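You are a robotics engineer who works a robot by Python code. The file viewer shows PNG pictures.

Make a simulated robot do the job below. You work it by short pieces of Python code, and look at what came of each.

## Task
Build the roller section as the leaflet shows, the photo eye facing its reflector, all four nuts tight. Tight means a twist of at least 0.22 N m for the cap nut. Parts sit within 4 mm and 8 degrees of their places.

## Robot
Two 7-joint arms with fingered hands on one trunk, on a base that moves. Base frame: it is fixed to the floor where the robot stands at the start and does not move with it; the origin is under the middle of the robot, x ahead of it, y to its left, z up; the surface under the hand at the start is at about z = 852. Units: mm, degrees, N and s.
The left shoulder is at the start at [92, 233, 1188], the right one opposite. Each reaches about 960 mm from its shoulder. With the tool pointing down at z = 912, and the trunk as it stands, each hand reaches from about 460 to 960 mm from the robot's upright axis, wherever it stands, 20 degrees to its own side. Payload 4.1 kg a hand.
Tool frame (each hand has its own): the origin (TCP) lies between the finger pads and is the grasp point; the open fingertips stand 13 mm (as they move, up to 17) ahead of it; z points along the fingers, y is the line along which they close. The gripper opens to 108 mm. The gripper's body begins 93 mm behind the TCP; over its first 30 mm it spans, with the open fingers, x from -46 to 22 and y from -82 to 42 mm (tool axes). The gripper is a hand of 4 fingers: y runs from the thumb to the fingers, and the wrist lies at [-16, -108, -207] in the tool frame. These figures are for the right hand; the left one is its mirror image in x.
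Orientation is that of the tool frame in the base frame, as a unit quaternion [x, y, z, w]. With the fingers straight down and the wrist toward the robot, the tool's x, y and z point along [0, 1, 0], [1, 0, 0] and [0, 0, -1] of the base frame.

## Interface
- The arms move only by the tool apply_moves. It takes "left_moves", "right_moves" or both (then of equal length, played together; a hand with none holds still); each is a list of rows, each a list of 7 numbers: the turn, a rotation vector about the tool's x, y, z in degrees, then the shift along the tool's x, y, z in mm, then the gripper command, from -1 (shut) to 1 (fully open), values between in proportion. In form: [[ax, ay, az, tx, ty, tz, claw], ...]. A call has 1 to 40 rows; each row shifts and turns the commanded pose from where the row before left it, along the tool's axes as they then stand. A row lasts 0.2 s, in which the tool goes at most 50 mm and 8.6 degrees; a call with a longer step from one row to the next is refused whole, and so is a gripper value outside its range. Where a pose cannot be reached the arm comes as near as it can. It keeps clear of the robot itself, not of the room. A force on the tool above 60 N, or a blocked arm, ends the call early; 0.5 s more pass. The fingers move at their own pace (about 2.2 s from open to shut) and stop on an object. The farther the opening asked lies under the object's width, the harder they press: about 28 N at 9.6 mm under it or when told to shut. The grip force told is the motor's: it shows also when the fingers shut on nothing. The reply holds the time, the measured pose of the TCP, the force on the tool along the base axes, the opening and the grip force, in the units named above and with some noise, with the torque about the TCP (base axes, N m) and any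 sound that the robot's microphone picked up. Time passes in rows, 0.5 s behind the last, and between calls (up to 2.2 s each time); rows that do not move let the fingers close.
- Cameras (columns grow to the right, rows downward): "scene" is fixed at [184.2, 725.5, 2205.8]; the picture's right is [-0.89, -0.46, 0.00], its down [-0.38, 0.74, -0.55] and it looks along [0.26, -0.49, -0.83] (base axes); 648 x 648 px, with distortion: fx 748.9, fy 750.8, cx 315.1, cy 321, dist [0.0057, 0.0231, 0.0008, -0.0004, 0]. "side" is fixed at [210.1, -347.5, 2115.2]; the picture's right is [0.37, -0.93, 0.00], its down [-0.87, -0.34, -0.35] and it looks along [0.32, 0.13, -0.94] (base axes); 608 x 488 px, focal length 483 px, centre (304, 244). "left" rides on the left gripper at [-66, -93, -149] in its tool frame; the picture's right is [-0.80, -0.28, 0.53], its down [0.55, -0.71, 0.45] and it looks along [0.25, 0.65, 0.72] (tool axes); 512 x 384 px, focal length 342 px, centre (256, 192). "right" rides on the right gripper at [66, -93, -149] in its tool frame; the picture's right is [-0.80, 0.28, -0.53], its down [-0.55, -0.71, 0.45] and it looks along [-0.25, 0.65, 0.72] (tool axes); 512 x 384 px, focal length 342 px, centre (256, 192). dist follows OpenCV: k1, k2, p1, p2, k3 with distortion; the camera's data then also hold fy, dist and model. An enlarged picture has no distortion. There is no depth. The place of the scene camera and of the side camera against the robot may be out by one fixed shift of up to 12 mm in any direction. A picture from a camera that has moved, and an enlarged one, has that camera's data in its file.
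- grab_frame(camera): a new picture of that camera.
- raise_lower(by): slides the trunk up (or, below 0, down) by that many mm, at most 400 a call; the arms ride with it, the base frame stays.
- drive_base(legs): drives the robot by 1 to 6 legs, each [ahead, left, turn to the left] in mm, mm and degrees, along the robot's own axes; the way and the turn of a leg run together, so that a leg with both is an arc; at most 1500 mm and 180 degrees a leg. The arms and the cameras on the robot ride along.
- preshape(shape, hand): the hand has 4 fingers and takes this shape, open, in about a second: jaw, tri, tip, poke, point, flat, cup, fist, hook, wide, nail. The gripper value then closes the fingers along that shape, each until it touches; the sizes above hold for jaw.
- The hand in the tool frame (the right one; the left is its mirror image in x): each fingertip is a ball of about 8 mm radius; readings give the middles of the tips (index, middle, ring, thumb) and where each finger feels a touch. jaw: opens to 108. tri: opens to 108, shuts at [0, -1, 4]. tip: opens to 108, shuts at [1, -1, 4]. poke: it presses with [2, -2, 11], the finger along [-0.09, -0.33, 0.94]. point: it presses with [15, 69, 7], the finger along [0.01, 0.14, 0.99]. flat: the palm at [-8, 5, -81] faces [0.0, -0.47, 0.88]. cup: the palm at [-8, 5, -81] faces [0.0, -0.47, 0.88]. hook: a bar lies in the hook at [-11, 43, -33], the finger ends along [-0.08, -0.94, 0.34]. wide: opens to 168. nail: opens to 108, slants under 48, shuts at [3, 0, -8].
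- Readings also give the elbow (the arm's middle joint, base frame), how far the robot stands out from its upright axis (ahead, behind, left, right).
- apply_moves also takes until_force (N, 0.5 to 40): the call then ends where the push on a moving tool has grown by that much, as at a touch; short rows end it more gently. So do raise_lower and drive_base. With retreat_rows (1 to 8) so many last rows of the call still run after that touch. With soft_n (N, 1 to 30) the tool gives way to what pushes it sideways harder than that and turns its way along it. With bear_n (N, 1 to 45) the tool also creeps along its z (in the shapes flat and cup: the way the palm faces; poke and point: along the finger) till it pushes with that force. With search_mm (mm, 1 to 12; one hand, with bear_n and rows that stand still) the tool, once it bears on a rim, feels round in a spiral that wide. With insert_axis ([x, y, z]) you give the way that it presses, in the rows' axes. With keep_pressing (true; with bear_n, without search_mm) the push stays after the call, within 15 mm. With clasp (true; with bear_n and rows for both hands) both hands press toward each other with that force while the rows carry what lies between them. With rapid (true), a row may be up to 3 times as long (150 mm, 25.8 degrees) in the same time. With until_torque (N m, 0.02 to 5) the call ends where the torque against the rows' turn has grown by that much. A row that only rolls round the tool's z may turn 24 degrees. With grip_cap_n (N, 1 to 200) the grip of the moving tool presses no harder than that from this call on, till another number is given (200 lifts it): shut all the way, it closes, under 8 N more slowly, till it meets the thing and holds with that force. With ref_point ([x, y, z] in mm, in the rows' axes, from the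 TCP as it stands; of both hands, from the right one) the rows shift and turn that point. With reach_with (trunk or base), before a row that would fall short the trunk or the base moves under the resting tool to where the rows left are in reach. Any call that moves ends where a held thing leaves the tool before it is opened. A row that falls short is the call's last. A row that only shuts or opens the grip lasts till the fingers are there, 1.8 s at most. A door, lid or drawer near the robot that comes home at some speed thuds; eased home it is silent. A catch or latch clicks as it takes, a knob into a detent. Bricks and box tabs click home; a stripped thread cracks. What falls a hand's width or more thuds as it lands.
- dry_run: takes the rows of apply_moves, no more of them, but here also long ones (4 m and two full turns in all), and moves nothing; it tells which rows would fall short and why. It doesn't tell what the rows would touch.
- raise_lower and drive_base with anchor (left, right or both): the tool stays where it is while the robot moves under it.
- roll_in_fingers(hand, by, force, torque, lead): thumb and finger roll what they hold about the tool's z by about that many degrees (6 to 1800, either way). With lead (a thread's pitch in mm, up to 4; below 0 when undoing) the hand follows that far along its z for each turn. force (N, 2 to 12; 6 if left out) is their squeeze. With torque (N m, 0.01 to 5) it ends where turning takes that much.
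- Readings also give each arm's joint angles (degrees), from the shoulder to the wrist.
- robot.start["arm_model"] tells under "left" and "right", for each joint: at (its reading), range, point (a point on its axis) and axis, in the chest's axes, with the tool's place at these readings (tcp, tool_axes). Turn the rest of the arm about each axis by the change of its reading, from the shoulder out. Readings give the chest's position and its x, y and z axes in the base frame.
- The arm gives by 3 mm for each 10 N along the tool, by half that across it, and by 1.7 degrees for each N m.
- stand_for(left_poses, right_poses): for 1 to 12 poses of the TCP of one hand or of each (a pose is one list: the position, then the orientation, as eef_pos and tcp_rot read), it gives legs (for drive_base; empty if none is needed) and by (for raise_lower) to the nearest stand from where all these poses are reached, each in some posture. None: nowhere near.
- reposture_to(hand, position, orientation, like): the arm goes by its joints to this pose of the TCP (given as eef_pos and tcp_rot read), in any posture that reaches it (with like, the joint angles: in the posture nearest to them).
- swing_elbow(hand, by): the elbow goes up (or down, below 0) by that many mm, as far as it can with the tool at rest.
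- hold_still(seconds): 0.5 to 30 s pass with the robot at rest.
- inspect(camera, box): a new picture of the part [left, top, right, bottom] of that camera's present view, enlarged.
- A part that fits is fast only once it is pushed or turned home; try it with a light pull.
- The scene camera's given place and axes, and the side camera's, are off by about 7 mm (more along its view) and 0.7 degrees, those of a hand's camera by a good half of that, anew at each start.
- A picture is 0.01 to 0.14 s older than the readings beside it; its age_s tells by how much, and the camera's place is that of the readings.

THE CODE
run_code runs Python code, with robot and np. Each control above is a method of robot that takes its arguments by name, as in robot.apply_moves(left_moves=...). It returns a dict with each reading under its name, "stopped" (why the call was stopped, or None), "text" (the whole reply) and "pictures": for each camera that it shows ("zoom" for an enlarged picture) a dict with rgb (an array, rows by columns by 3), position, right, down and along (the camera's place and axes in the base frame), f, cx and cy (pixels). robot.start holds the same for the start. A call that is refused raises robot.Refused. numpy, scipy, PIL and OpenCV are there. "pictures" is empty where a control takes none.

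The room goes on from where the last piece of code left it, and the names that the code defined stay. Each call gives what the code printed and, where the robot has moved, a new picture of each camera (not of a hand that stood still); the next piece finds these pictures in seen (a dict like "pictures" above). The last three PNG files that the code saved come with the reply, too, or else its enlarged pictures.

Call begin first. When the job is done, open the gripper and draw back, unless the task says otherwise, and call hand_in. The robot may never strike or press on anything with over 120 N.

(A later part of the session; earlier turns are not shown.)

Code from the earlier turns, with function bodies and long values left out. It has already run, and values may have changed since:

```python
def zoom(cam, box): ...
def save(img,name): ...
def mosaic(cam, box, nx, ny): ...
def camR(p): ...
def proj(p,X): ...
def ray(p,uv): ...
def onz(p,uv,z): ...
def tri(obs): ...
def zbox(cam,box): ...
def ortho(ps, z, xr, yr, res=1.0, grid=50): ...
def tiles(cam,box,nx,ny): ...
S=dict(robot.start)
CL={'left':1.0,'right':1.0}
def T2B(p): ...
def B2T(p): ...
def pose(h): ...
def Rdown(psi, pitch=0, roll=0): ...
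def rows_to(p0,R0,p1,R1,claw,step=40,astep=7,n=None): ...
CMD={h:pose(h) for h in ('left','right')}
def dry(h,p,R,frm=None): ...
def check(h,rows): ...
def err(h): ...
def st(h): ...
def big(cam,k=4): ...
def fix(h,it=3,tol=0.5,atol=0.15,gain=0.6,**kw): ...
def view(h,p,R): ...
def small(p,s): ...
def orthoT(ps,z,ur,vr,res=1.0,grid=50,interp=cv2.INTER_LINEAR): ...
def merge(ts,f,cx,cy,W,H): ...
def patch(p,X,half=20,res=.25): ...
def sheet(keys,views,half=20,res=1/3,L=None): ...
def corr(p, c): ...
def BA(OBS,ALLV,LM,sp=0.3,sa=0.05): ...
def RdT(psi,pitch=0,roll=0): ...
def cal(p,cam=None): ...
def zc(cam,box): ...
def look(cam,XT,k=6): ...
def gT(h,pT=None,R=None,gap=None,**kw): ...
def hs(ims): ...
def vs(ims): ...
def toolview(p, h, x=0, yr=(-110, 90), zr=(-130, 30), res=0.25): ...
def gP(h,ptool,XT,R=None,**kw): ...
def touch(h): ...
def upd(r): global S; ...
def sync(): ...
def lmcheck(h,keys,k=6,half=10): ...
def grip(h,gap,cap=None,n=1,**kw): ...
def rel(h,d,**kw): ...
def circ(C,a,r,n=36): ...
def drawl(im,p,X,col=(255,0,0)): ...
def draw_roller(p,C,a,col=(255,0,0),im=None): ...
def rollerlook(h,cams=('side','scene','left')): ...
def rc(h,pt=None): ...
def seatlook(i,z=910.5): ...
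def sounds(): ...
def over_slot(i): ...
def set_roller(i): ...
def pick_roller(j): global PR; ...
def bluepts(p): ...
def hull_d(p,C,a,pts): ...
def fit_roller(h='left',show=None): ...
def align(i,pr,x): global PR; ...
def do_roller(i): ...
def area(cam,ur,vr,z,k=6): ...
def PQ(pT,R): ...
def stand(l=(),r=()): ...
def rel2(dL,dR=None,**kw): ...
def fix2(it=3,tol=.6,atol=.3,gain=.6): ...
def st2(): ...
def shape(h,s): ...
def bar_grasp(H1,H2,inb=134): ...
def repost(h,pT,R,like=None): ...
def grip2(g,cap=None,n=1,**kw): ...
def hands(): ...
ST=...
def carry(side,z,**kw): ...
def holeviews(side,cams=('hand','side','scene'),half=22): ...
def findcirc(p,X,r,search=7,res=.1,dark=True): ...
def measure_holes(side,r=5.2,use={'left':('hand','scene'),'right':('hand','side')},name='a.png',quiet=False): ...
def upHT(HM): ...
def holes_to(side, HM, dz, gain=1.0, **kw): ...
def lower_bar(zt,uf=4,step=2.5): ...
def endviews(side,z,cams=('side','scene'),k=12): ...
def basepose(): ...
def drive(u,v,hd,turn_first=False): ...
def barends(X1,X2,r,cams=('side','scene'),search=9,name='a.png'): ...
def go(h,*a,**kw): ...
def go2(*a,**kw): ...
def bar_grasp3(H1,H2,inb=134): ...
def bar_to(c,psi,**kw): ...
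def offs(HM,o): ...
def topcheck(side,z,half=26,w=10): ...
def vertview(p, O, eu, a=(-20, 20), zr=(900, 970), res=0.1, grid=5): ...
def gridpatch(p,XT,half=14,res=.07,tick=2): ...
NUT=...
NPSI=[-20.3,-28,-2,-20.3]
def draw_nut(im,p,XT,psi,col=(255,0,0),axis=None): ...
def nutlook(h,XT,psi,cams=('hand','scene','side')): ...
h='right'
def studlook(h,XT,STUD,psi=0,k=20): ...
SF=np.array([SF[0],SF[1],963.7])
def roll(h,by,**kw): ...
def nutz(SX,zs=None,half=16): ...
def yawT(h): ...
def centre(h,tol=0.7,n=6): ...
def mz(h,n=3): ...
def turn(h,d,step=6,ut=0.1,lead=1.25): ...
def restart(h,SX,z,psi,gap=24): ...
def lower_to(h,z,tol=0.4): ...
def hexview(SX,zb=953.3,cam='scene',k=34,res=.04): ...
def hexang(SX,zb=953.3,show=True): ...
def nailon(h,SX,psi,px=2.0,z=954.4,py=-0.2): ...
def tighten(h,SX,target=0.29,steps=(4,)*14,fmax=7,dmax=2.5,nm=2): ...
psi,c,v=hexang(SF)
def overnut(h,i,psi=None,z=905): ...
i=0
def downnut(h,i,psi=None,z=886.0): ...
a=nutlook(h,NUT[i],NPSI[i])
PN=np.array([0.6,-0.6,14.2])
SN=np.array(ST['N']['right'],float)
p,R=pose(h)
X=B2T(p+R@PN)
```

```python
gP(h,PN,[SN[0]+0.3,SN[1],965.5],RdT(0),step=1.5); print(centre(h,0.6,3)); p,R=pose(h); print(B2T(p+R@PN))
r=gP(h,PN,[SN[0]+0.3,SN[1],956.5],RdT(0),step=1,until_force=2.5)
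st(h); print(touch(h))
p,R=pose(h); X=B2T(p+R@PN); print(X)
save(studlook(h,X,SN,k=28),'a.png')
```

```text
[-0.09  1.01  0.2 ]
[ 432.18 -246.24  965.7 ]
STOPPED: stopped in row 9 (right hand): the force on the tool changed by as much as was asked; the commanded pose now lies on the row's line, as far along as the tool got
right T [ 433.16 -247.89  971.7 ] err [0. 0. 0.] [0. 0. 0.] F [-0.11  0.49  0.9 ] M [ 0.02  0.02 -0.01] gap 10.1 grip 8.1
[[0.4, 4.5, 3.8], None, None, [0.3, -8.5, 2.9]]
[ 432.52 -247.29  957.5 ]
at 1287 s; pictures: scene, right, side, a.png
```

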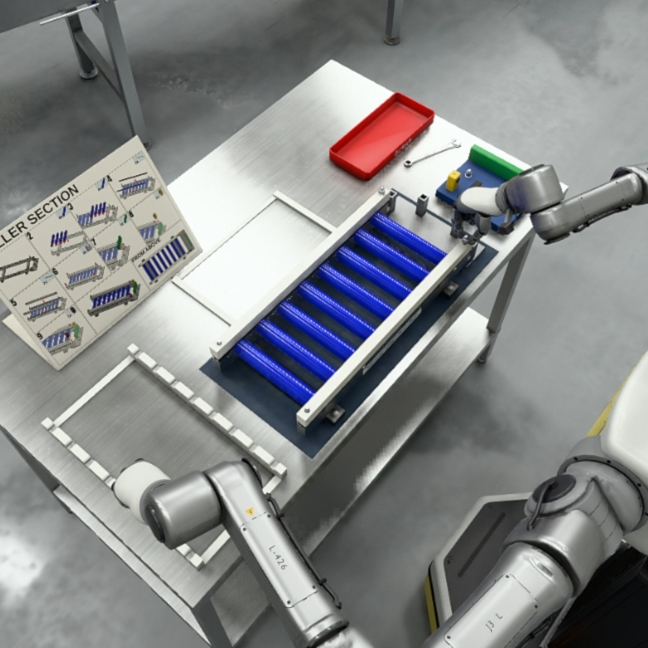

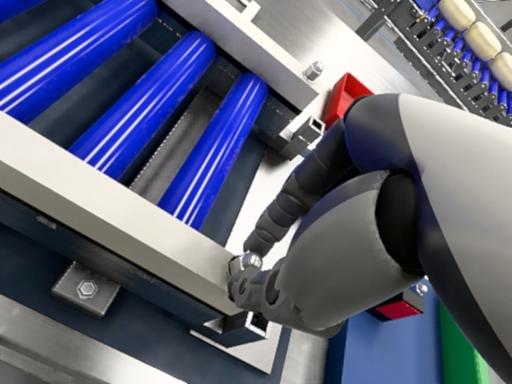

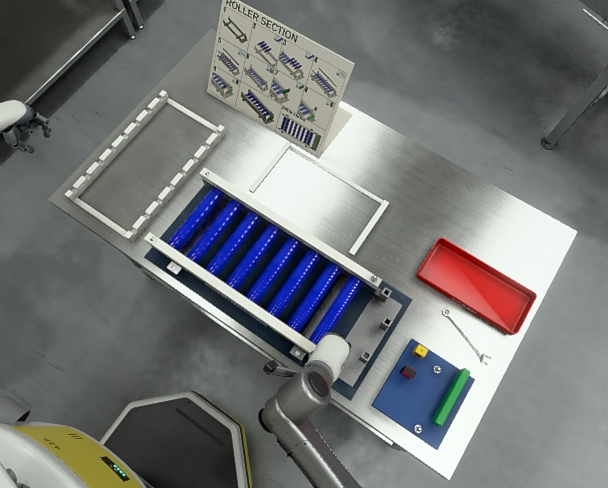

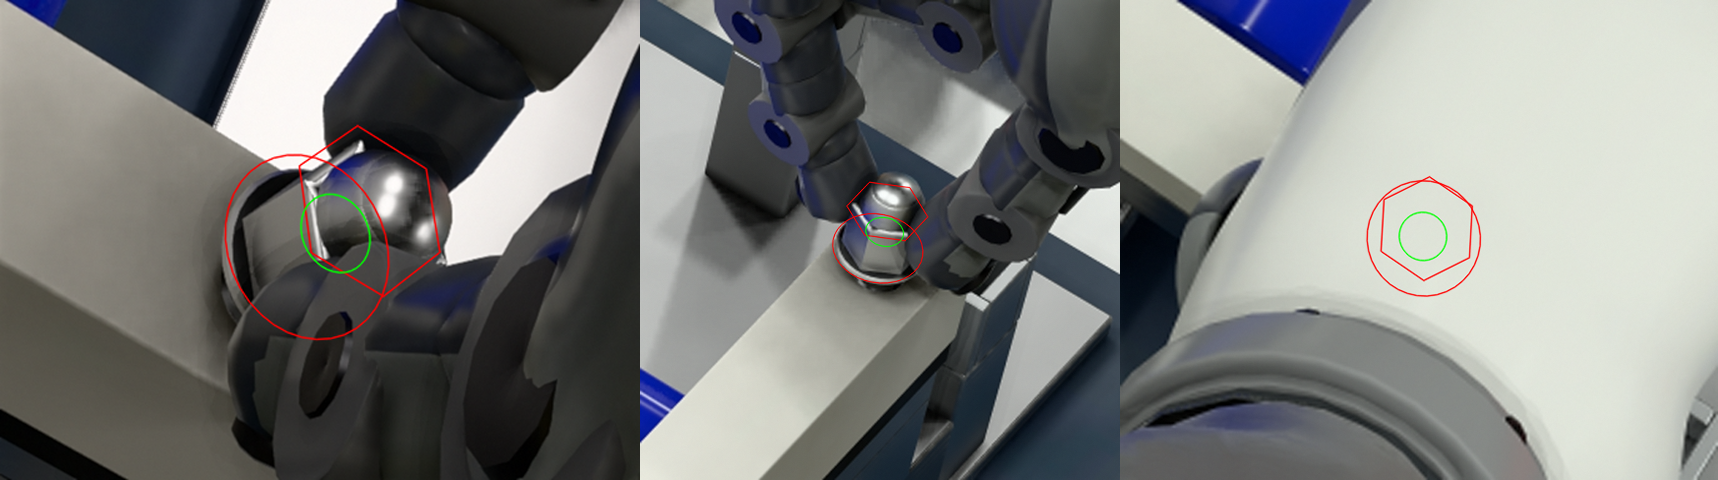

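```python
grip(h,24); upd(robot.hold_still(seconds=0.5)); sync(); st(h)
psi,c,v=hexang(SN,957.8); print(psi,c); save(v,'b.png')
save(studlook(h,np.array([SN[0],SN[1],957.8]),SN,psi=psi,k=28),'a.png')
```

```text
right T [ 433.4  -248.04  971.6 ] err [0. 0. 0.] [0. 0. 0.] F [0.74 0.37 0.1 ] M [0.   0.   0.03] gap 25.5 grip 0.0
0.6856963944474614 0.1500000000000008
at 1289 s; pictures: scene, right, side, b.png, a.png
```

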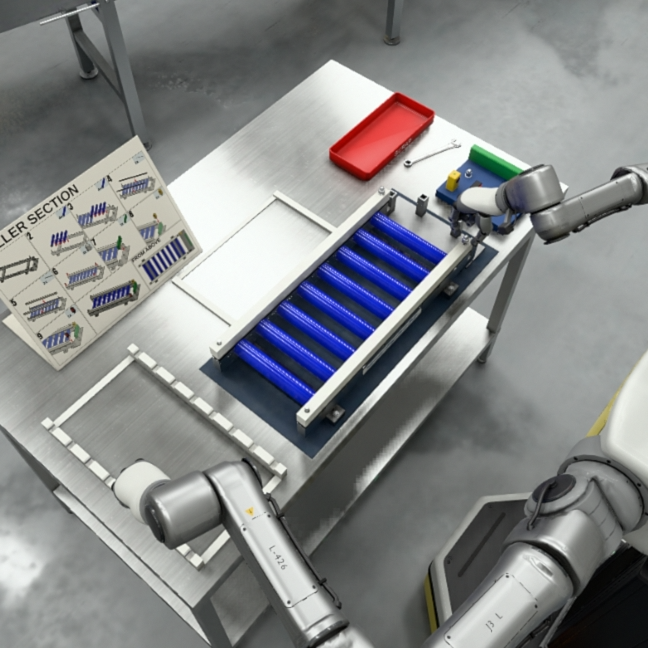

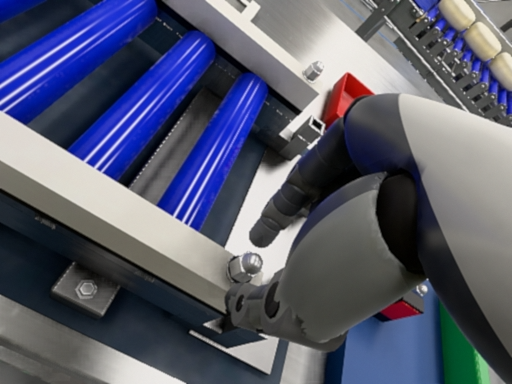

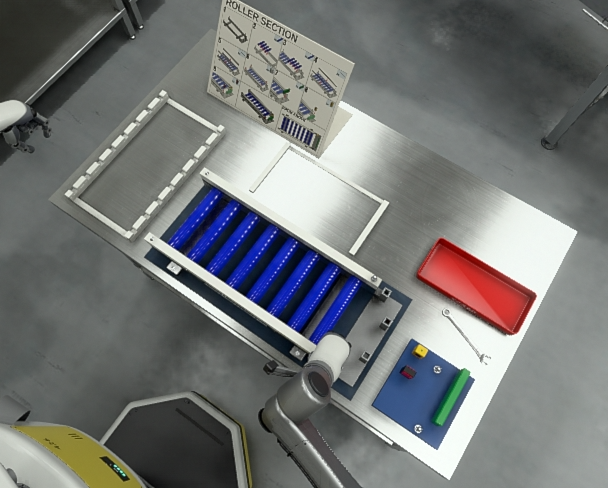

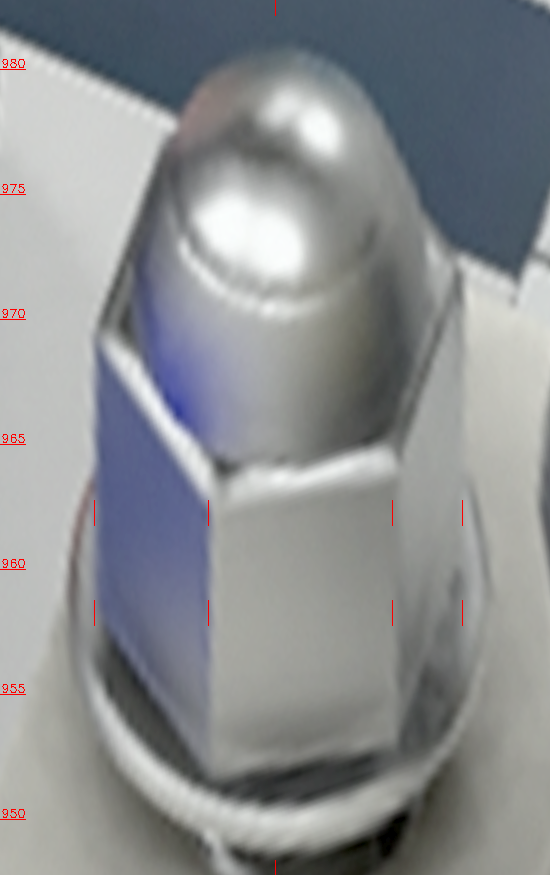

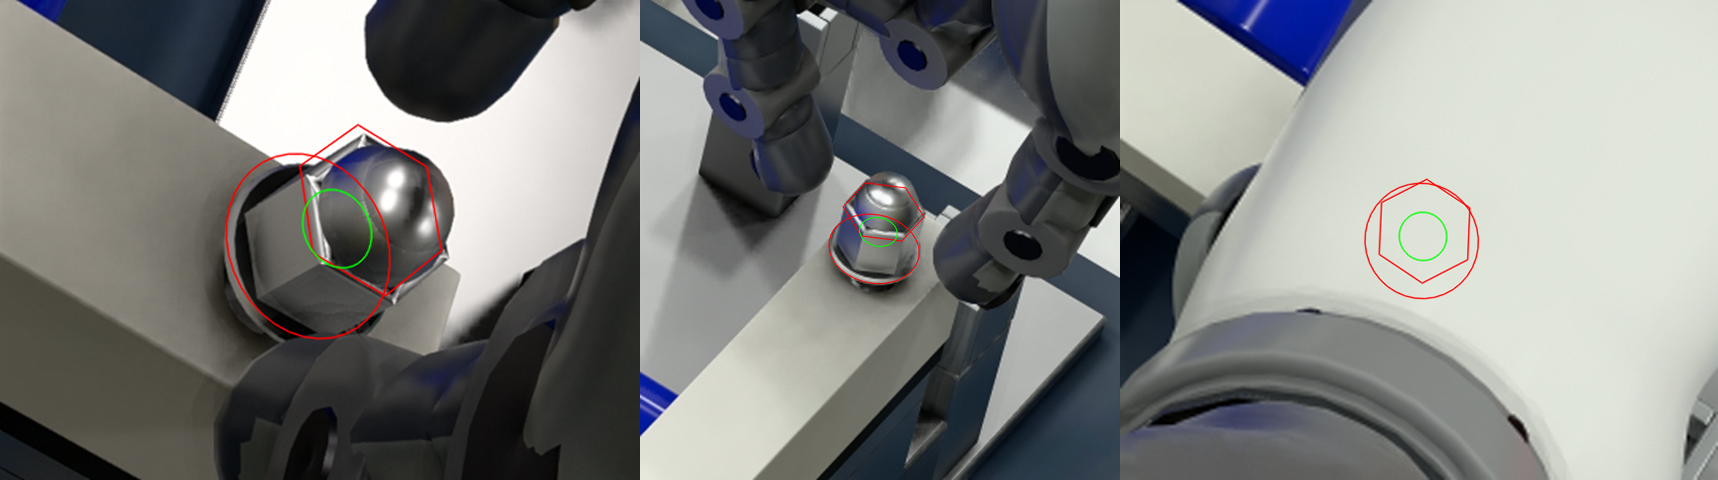

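```python
def restart(h,SX,z,psi,gap=24):
    grip(h,gap); sg=1 if h=='right' else -1
    P=np.array([0.6*sg,-0.2,0])
    gP(h,P,[SX[0],SX[1],z+0.5],RdT(psi),astep=8)
    CMD[h]=(T2B([SX[0],SX[1],z])-RdT(psi)@P,RdT(psi))
    return centre(h,0.9,4)
def turn(h,SX,d,step=6,ut=0.1,lead=1.25,**kw):
    n=int(np.ceil(abs(d)/step)); y0=yawT(h); sg=1 if h=='right' else -1
    r=upd(robot.apply_moves(**{h+'_moves':[[0,0,d/n,0,0,lead*d/n/360,CL[h]]]*n},until_torque=ut,ref_point=[0.6*sg,-0.2,0],**kw)); sync()
    print('turned %.1f'%(y0-yawT(h)),r['stopped'] and r['stopped'][:60],sounds(),'p',B2T(pose(h)[0]).round(1),'F',B2T(S[h+'_wrist_force']).round(1),'Mz',S[h+'_ft_torque'][2],'gap',S[h+'_finger_gap'],touch(h), 'elb',B2T(S[h+'_elbow']).round(0))
    return r
print(restart(h,SN,971.3,0))
grip(h,0,cap=8); st(h); print(touch(h))
r=turn(h,SN,60,step=5,ut=0.08,bear_n=2)
zb=957.6
for k in range(2):
    e=restart(h,SN,zb+13.4,60); grip(h,0,cap=8); print('e',e,'F',B2T(S[h+'_wrist_force']).round(1),'gap',S[h+'_finger_gap'],S[h+'_joint angles'])
    r=turn(h,SN,120,step=6,ut=0.08); zb-=1.25/3
    if r['stopped']: break
e=restart(h,SN,zb+13.4,0)
psi,c,v=hexang(SN,zb); print(psi,c,zb); save(v,'b.png')
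save(studlook(h,np.array([SN[0],SN[1],zb]),SN,psi=psi,k=28),'a.png')
```

```text
[ 0.81 -0.28 -0.7 ]
right T [ 433.15 -248.3   970.5 ] err [ 0.95 -0.45 -0.8 ] [ 0.09 -0.07 -0.12] F [-0.38 -0.6  -0.6 ] M [-0.   -0.03  0.02] gap 10.0 grip 8.0
[[1.1, 6.4, 3.8], None, None, [0.3, -6.9, 2.5]]
turned 59.8 None [] p [ 432.9 -248.2  971.1] F [-0.9 -1.9  0.1] Mz 0.04 gap 9.2 [[1.4, 5.5, 4.6], None, None, [1.4, -6.1, 2.5]] elb [ 242. -486. 1176.]
e [-0.09 -0.45  0.6 ] F [ 0.7 -0.3  0.8] gap 10.0 [74.3, 85.6, -77.0, 126.1, 98.0, -40.6, -6.2]
turned 120.2 None [] p [ 429.7 -247.9  971.8] F [-1.   0.1 -0.7] Mz 0.01 gap 8.1 [[0.5, 6.5, 4.4], None, None, [0.9, -6.0, 3.1]] elb [ 242. -483. 1240.]
e [ 0.66 -0.18  0.22] F [-1.7 -2.2  0.4] gap 11.3 [86.2, 85.9, -90.9, 126.0, 100.4, -36.2, -7.2]
turned 120.5 None [] p [ 431.5 -246.1  971.2] F [-2.7 -2.2 -0.8] Mz 0.03 gap 11.2 [[1.5, 7.2, 3.7], None, None, [1.0, -5.6, 2.8]] elb [ 248. -480. 1244.]
7.685696394447461 0.1500000000000008 956.7666666666668
at 1329 s; pictures: scene, side, b.png, a.png
```

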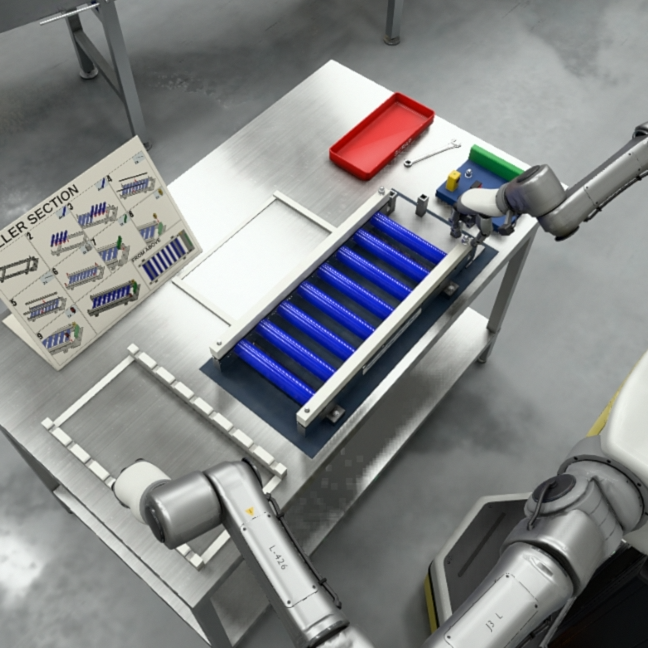

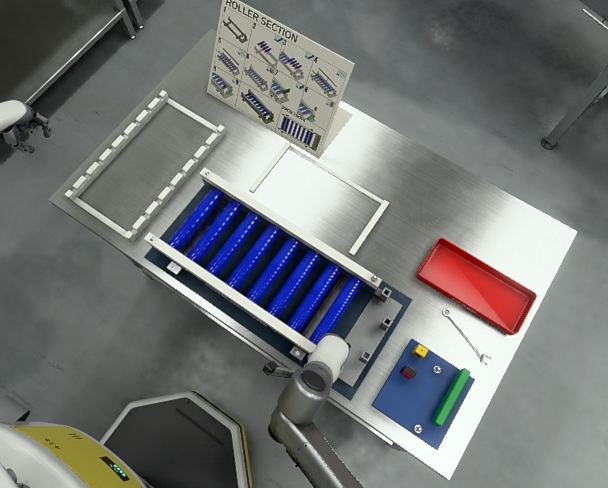

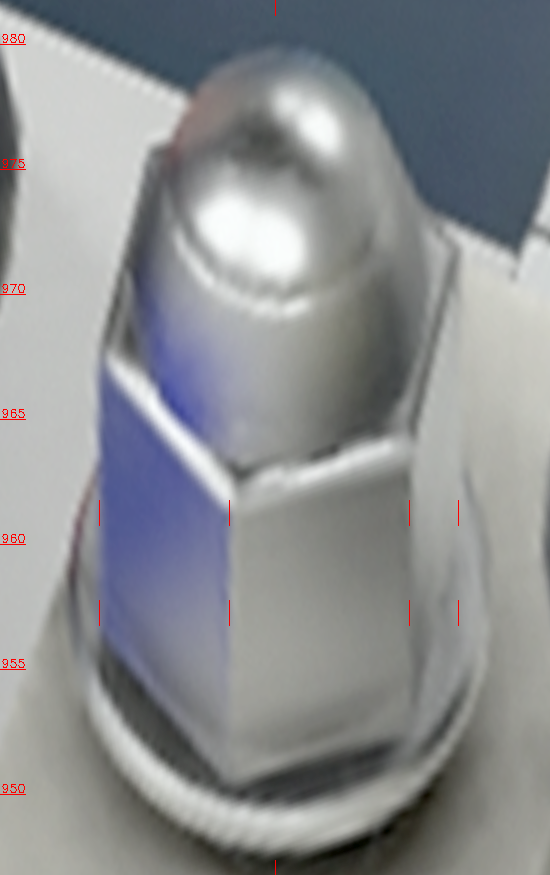

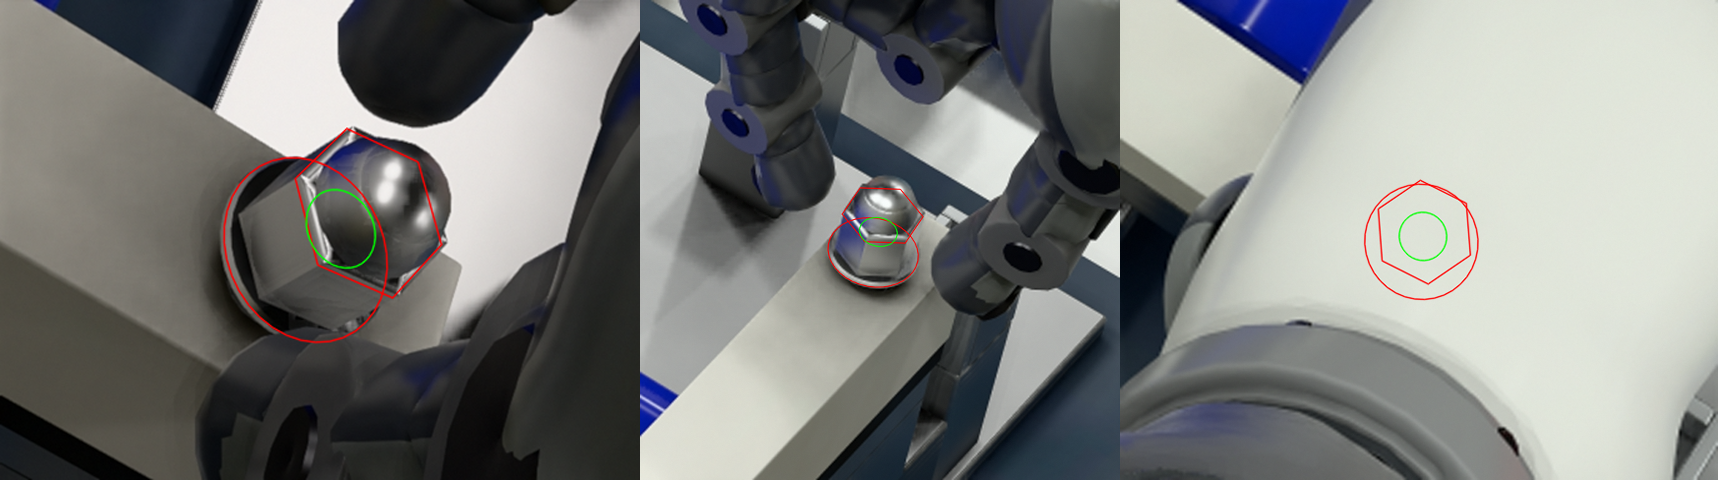

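```python
def rundown(h,SX,zb,hi=60,d=120,nmax=12):
    ms=[]
    for k in range(nmax):
        el=B2T(S[h+'_elbow'])[2]
        if el>1200:
            grip(h,26); upd(robot.swing_elbow(hand=h,by=-(el-1150))); sync()
        e=restart(h,SX,max(zb+13.4,966.8),hi); grip(h,0,cap=9); print('zb %.2f'%zb,'e',e,'F',B2T(S[h+'_wrist_force']).round(1),'gap',S[h+'_finger_gap'],S[h+'_joint angles'])
        y0=yawT(h); r=turn(h,SX,d,step=6,ut=0.08); zb-=1.25*(y0-yawT(h))/360; ms.append(S[h+'_ft_torque'][2])
        if r['stopped'] or ms[-1]>0.075 or sounds(): break
    return zb,ms
zb,ms=rundown(h,SN,zb,nmax=11)
print(zb,ms,yawT(h))
e=restart(h,SN,max(zb+13.4,967),10)
psi,c,v=hexang(SN,953.3); print(psi,c,zb); save(v,'b.png')
save(studlook(h,np.array([SN[0],SN[1],953.3]),SN,psi=psi,k=28),'a.png')
```

```text
zb 956.77 e [ 0.08  1.02 -1.37] F [ 0.8 -0.  -0.2] gap 10.3 [56.2, 82.4, -55.1, 126.4, 92.9, -49.1, -4.2]
turned 119.9 None [] p [ 432.5 -247.1  968.7] F [-0.1 -0.4  0.4] Mz 0.01 gap 9.0 [[-0.3, 7.2, 4.0], None, None, [0.9, -7.2, 2.6]] elb [ 244. -488. 1194.]
zb 956.35 e [-0.38 -0.11 -0.05] F [-0.1  0.2 -0.3] gap 10.8 [76.4, 85.9, -79.9, 126.4, 97.6, -39.2, -6.3]
turned 120.2 None [] p [ 431.9 -247.9  969.8] F [-3.1 -1.4 -1.2] Mz 0.03 gap 10.8 [[1.4, 6.2, 4.3], None, None, [0.9, -7.1, 2.6]] elb [ 243. -484. 1236.]
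zb 955.93 e [-0.42  0.09  0.17] F [1.7 0.3 0.1] gap 7.5 [74.1, 85.7, -77.3, 126.6, 96.4, -40.4, -5.1]
turned 119.8 None [] p [ 431.6 -247.1  968.9] F [-0.   0.2 -0.3] Mz 0.01 gap 7.5 [[0.6, 7.0, 4.8], None, None, [1.3, -5.5, 2.5]] elb [ 245. -481. 1236.]
zb 955.52 e [-0.52  0.06  0.68] F [ 1.5  1.7 -0.7] gap 7.1 [76.5, 85.8, -80.1, 126.5, 97.0, -39.5, -5.7]
turned 120.2 None [] p [ 432.1 -248.2  969. ] F [-0.7 -1.2  0.2] Mz 0.03 gap 8.0 [[0.6, 5.6, 4.8], None, None, [0.5, -7.9, 3.3]] elb [ 244. -482. 1237.]
zb 955.10 e [-0.03  0.18  0.5 ] F [ 0.2 -0.4  0. ] gap 10.4 [75.3, 85.7, -78.5, 126.2, 97.5, -40.2, -5.8]
turned 119.9 None [] p [ 431.3 -246.7  969.6] F [-2.2 -0.1 -0.3] Mz 0.04 gap 9.1 [[-0.1, 6.6, 4.5], None, None, [1.3, -5.8, 3.9]] elb [ 245. -483. 1234.]
zb 954.68 e [ 1.21 -0.77  0.72] F [0.1 1.  0.3] gap 8.5 [73.9, 85.5, -77.0, 126.4, 96.4, -40.6, -5.0]
turned 120.1 None [] p [ 433.1 -247.7  968.6] F [-1.4 -1.5  0.2] Mz -0.01 gap 7.4 [[0.0, 6.5, 4.5], None, None, [2.0, -6.9, 3.3]] elb [ 249. -482. 1238.]
zb 954.27 e [-0.15  0.25 -0.67] F [ 0.4  1.5 -0.8] gap 8.6 [75.5, 85.8, -78.2, 126.2, 98.4, -40.2, -6.3]
turned 120.0 None [] p [ 432.2 -248.4  967.8] F [ 0.9 -1.2 -0.6] Mz 0.0 gap 7.3 [[-0.1, 5.0, 5.5], None, None, [0.8, -7.4, 3.1]] elb [ 248. -482. 1237.]
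zb 953.85 e [-0.12 -0.36  0.45] F [ 0.8 -0.2 -0.6] gap 7.6 [74.8, 86.0, -77.6, 126.5, 97.6, -40.2, -5.7]
turned 119.7 None [] p [ 431.2 -246.6  965.5] F [ 1.5 -1.6 -0.2] Mz 0.01 gap 7.4 [[0.4, 6.9, 5.0], None, None, [1.1, -5.2, 3.1]] elb [ 247. -481. 1236.]
zb 953.43 e [-0.36 -1.54 -0.53] F [1.9 2.5 1.1] gap 6.8 [74.9, 86.1, -77.8, 126.6, 97.2, -40.0, -5.6]
turned 119.8 None [] p [ 432.7 -248.7  966.3] F [ 1.1 -1.6  2.5] Mz 0.09 gap 7.4 [[2.6, 6.7, 6.4], None, None, [1.7, -7.6, 3.4]] elb [ 246. -481. 1236.]
953.0174322331411 [0.01, 0.03, 0.01, 0.03, 0.04, -0.01, 0.0, 0.01, 0.09] -59.88871033275264
7.185696394447461 0.1500000000000008 953.0174322331411
at 1459 s; pictures: scene, right, side, b.png, a.png
```

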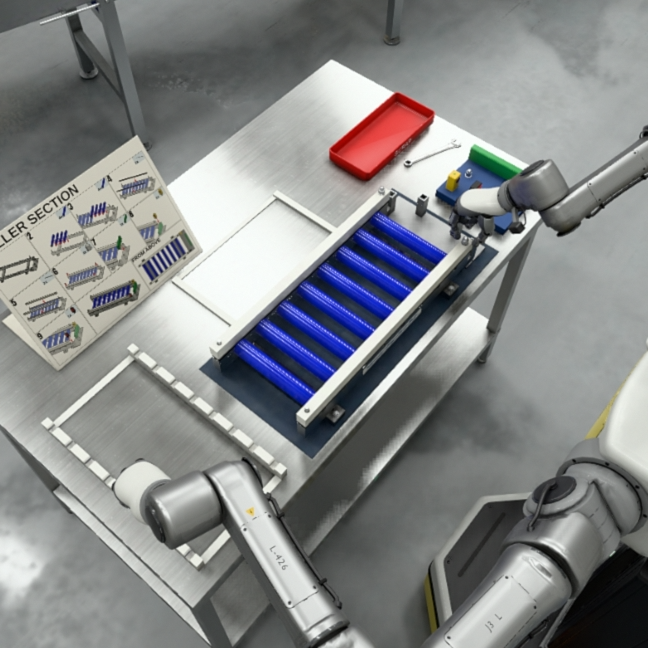

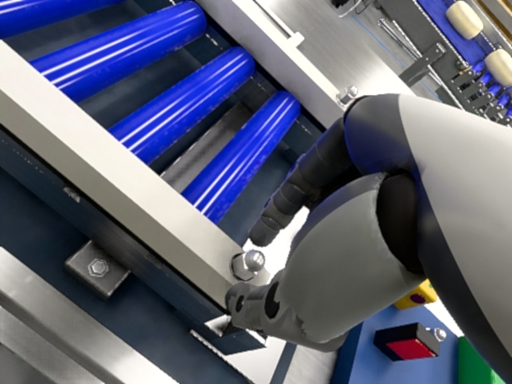

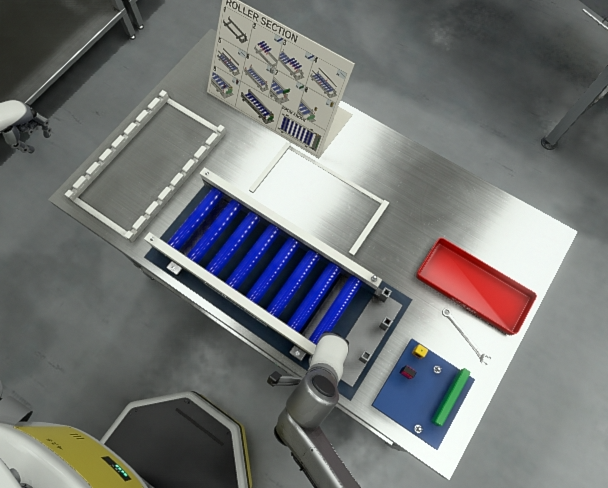

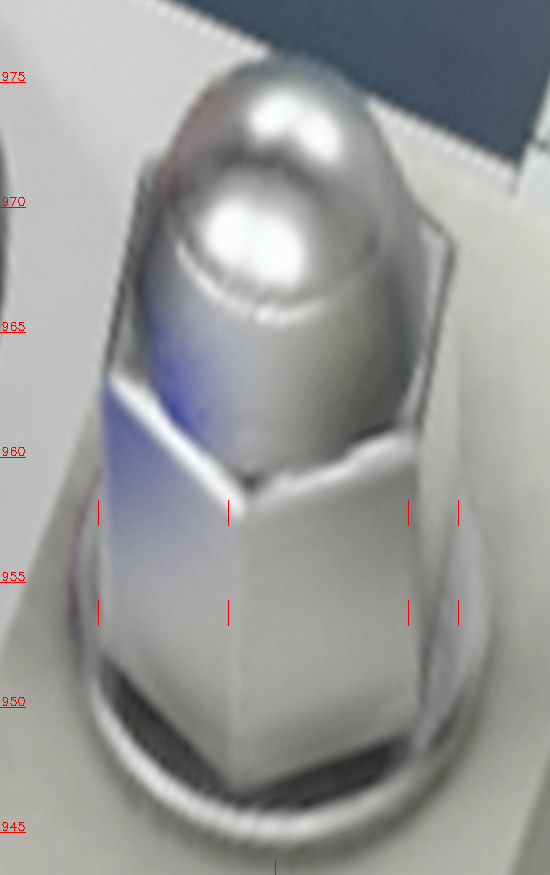

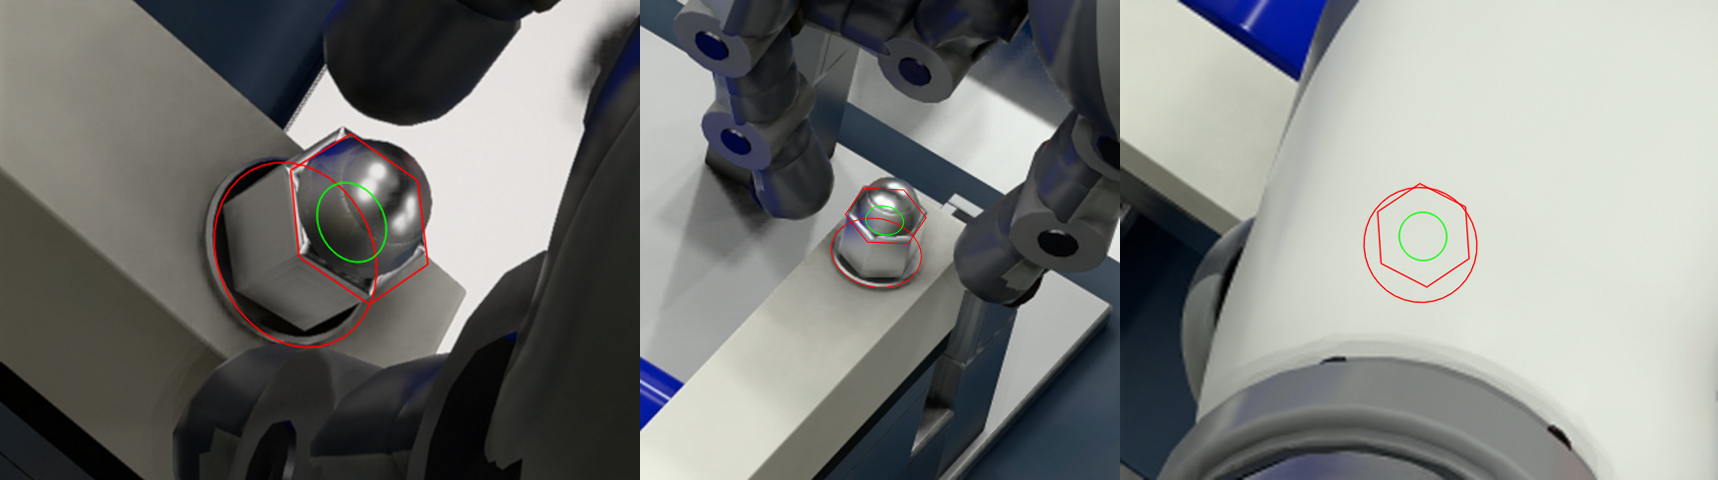

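```python
def tonail(h,SX,psi):
    grip(h,28); sync(); rel(h,[0,0,40],step=10)
    el=B2T(S[h+'_elbow'])[2]
    if el>1200: upd(robot.swing_elbow(hand=h,by=-(el-1150))); sync()
    gT(h,[SX[0],SX[1],1005],RdT(psi),astep=8)
    shape(h,'nail'); grip(h,22)
tonail(h,SN,40)
nailon(h,SN,72,px=1.8)
log=tighten(h,SN,steps=(12,12,10,8,8,6,6,4,4,4,3,3,3,3,3,3,3),target=0.275,nm=2,dmax=3.5)
```

```text
e [ 0.74 -0.38  0.7 ] stud in tool [ 1.12 -1.03  1.3 ]
right T [ 433.38 -246.61  954.6 ] err [0. 0. 0.] [0. 0. 0.] F [-0.47 -1.54 -0.1 ] M [ 0.05 -0.01  0.01] gap 7.4 grip 27.8
[[2.2, 7.2, -5.9], None, None, [1.5, -6.8, -7.4]] [[2.5, 10.7, -8.0], [-9.2, -2.1, -63.2], [-26.9, -5.5, -69.9], [2.5, -11.6, -8.8]]
yaw 60.2 M 0.024 Ftool [-1.5 -1.4 -0.2] stud [ 1.  -0.8  1.3] 7.4 27.7 [[1.4, 5.4, -6.2], None, None, [1.1, -6.5, -6.9]] None []
yaw 47.8 M 0.024 Ftool [-1.4 -1.4  0. ] stud [ 3.8 -0.2  1.5] 7.1 27.9 [[1.8, 6.4, -6.1], None, None, [0.6, -6.9, -7.3]] None []
yaw 38.2 M 0.042 Ftool [-2.8 -0.9 -0. ] stud [ 3.7 -0.4  1.5] 7.1 27.9 [[1.7, 6.4, -6.6], None, None, [1.0, -6.2, -6.6]] None []
at 1487 s; pictures: scene, right, side
```

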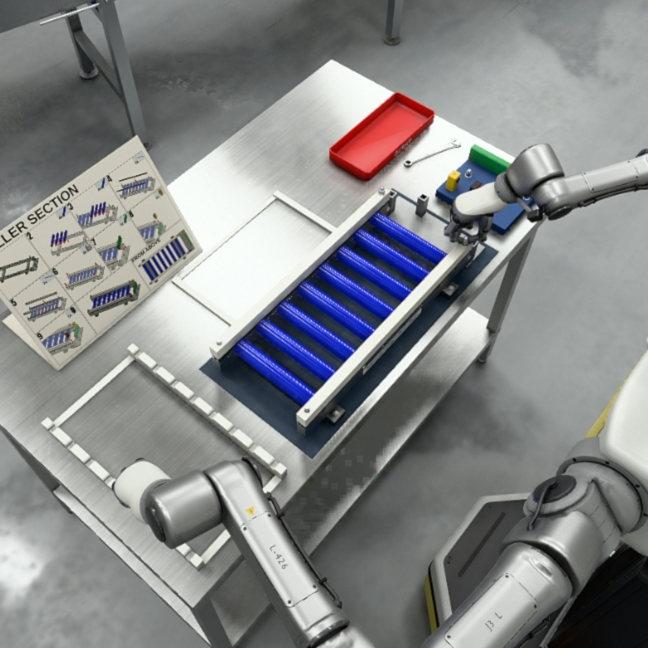

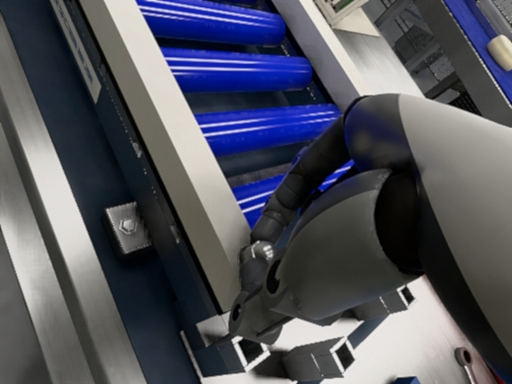

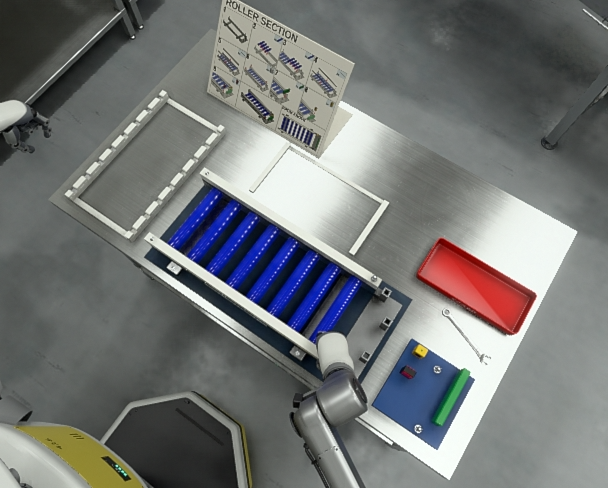

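```python
def tighten(h,SX,target=0.29,steps=(4,)*14,fmax=7,nm=2,ymin=-65):
    log=[]; sg=1 if h=='right' else -1
    for d in steps:
        if yawT(h)-d<ymin: break
        n=max(1,int(round(d/2)))
        r=upd(robot.apply_moves(**{h+'_moves':[[0,0,d/n,0,0,0,CL[h]]]*n},until_torque=0.33,ref_point=[2.3*sg,0,0])); sync()
        m0=S[h+'_ft_torque'][2]
        m,f=mz(h,nm); p,R=pose(h); rp=R.T@(T2B([SX[0],SX[1],953.3])-p); ft=R.T@T2B(f); p=B2T(p)
        ms=(m[2]*nm+m0)/(nm+1)+((p[0]-SX[0])*f[1]-(p[1]-SX[1])*f[0])/1000
        log.append((yawT(h),ms))
        print('yaw %.1f'%yawT(h),'M %.3f'%ms,'Ftool',ft.round(1),'stud',rp.round(1),S[h+'_finger_gap'],S[h+'_grip_force'],touch(h),r['stopped'],sounds())
        if ms>target or r['stopped'] or np.linalg.norm(f)>fmax or np.hypot(rp[0]-2.3*sg,rp[1])>3.5 or touch(h) is None: break
        if len(log)>2 and ms<max(l[1] for l in log)-0.07: break
    return log
log=tighten(h,SN,steps=(12,)*9,target=0.13,nm=2)
```

```text
yaw 26.1 M 0.049 Ftool [ 0.6 -1.4  0.2] stud [2.9 0.1 2. ] 7.1 28.1 [[2.0, 5.9, -5.5], None, None, [0.9, -5.5, -6.4]] None []
yaw 13.8 M 0.048 Ftool [-0.4 -0.8 -0. ] stud [ 2.6 -0.   2. ] 6.8 27.8 [[2.0, 7.2, -4.7], None, None, [0.9, -5.9, -6.9]] None []
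yaw 2.3 M 0.072 Ftool [-1.6 -4.4  0.1] stud [2.1 0.7 1.6] 6.5 28.0 [[1.7, 7.9, -6.3], None, None, [1.7, -7.3, -6.8]] None []
yaw -10.0 M 0.091 Ftool [-3.4 -2.6  0.1] stud [2.  0.8 1.6] 6.5 28.0 [[0.3, 6.9, -4.7], None, None, [2.5, -7.6, -7.1]] None []
yaw -22.0 M 0.140 Ftool [-0.9 -0.8  0.1] stud [0.9 0.4 1.5] 7.0 28.3 [[0.5, 6.7, -4.9], None, None, [2.2, -7.4, -8.4]] None []
at 1500 s; pictures: scene, right, side
```

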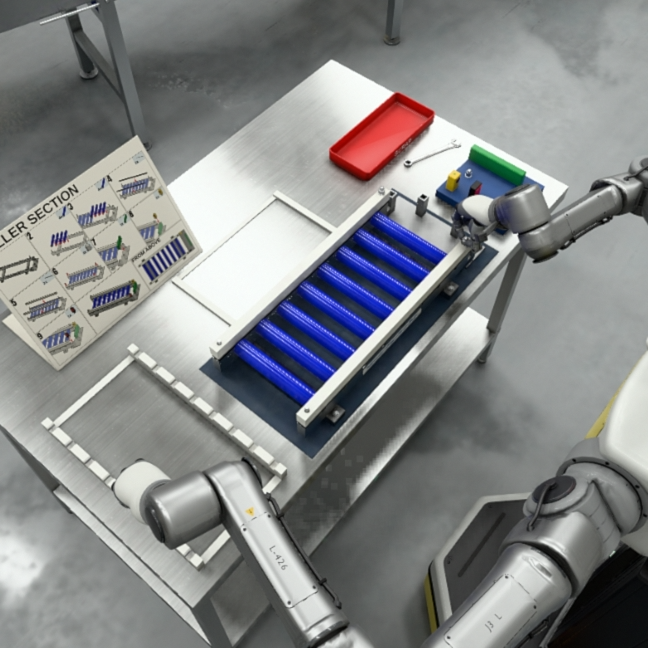

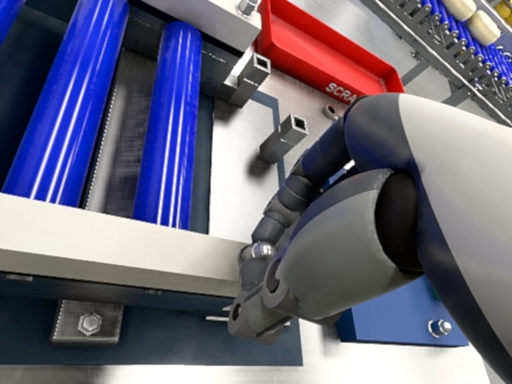

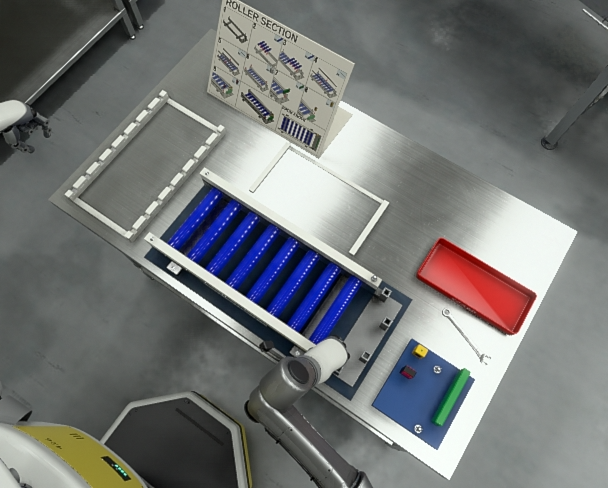

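```python
grip(h,24); sync(); rel(h,[0,0,32],step=8)
gT(h,[SN[0],SN[1],990],RdT(40),astep=8)
psi,c,v=hexang(SN); print(psi,c); save(v,'b.png')
nailon(h,SN,49,px=2.0)
log=tighten(h,SN,steps=(8,8,6,6,6,4,4,4,3,3,3,3,3,3,3,3,3,3),target=0.285,nm=3)
```

```text
-13.564303605552539 0.20000000000000084
STOPPED: stopped in row 11 (right hand): the force on the tool changed by as much as was asked; the commanded pose now lies on the row's line, as far along as the tool got
e [ 0.65 -0.86  0.4 ] stud in tool [2.09 1.19 1.69]
right T [ 432.81 -249.51  955.  ] err [0. 0. 0.] [0. 0. 0.] F [-0.26 -3.34  0.4 ] M [-0.02  0.06  0.05] gap 8.8 grip 28.4
[[2.7, 7.1, -8.4], None, None, [0.5, -5.8, -5.5]] [[2.9, 11.0, -8.7], [-9.0, -1.9, -63.1], [-28.1, -4.7, -70.9], [2.0, -11.6, -9.1]]
yaw 40.9 M 0.126 Ftool [-1.4 -4.   0. ] stud [ 2.8 -0.5  1.4] 8.4 28.2 [[1.1, 5.0, -5.6], None, None, [0.7, -6.7, -6.9]] None []
yaw 33.0 M 0.152 Ftool [-2.4  0.1  0.1] stud [ 2.7 -0.4  1.5] 8.3 28.2 [[1.0, 6.7, -5.2], None, None, [1.9, -6.9, -8.5]] None []
yaw 27.2 M 0.167 Ftool [-2.3 -0.6  0. ] stud [ 0.7 -1.2  2.4] 7.9 28.0 [[0.5, 7.6, -5.5], None, None, [2.1, -5.8, -8.3]] None []
yaw 21.3 M 0.174 Ftool [-2.9 -0.5 -0.2] stud [ 0.5 -1.1  2.4] 7.9 27.5 [[1.1, 7.0, -5.1], None, None, [3.4, -6.4, -8.2]] None []
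yaw 15.1 M 0.197 Ftool [-2.9  0.1  0.1] stud [ 0.4 -1.   2.4] 7.9 27.9 [[1.9, 6.4, -5.5], None, None, [3.1, -6.7, -8.2]] None []
yaw 11.2 M 0.206 Ftool [-3.9  0.2 -0.5] stud [ 2.2 -0.3  2.1] 8.1 28.0 [[0.5, 8.0, -4.3], None, None, [2.7, -7.7, -8.6]] None []
yaw 7.3 M 0.226 Ftool [-3.2  1.2 -0. ] stud [ 2.1 -0.3  2.2] 8.0 28.3 [[0.2, 7.6, -4.1], None, None, [2.5, -7.1, -8.5]] None []
yaw 3.2 M 0.232 Ftool [-3.3  0.5 -0. ] stud [ 2.  -0.3  2.2] 8.1 28.2 [[1.9, 7.4, -3.7], None, None, [3.0, -6.9, -7.9]] None []
yaw 0.4 M 0.216 Ftool [-2.8 -0.  -0. ] stud [ 2.  -0.3  2.4] 7.4 27.8 [[0.9, 7.3, -5.1], None, None, [2.8, -7.2, -7.4]] None []
yaw -2.8 M 0.240 Ftool [-3.4  0.7 -0.6] stud [ 1.8 -0.4  2.3] 7.7 28.3 [[1.2, 7.3, -3.7], None, None, [2.9, -7.4, -8.0]] None []
yaw -5.5 M 0.243 Ftool [-1.9  1.3 -0.2] stud [1.4 0.6 2.6] 8.6 28.2 [[0.0, 8.0, -3.6], None, None, [3.2, -7.7, -7.5]] None []
yaw -8.7 M 0.204 Ftool [-1.  -1.2 -0.2] stud [1.2 0.5 2.6] 8.5 28.0 [[0.7, 8.3, -4.9], None, None, [2.4, -6.7, -8.8]] None []
yaw -12.0 M 0.178 Ftool [1.9 1.  0.1] stud [1.5 0.4 2.4] 7.5 28.2 [[1.4, 7.5, -4.8], None, None, [1.6, -6.6, -7.8]] None []
yaw -14.9 M 0.132 Ftool [-1.8  1.6 -0.1] stud [1.1 0.4 2.4] 7.6 27.6 [[1.5, 8.0, -3.9], None, None, [0.7, -6.9, -7.7]] None []
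at 1555 s; pictures: scene, right, side, b.png
```

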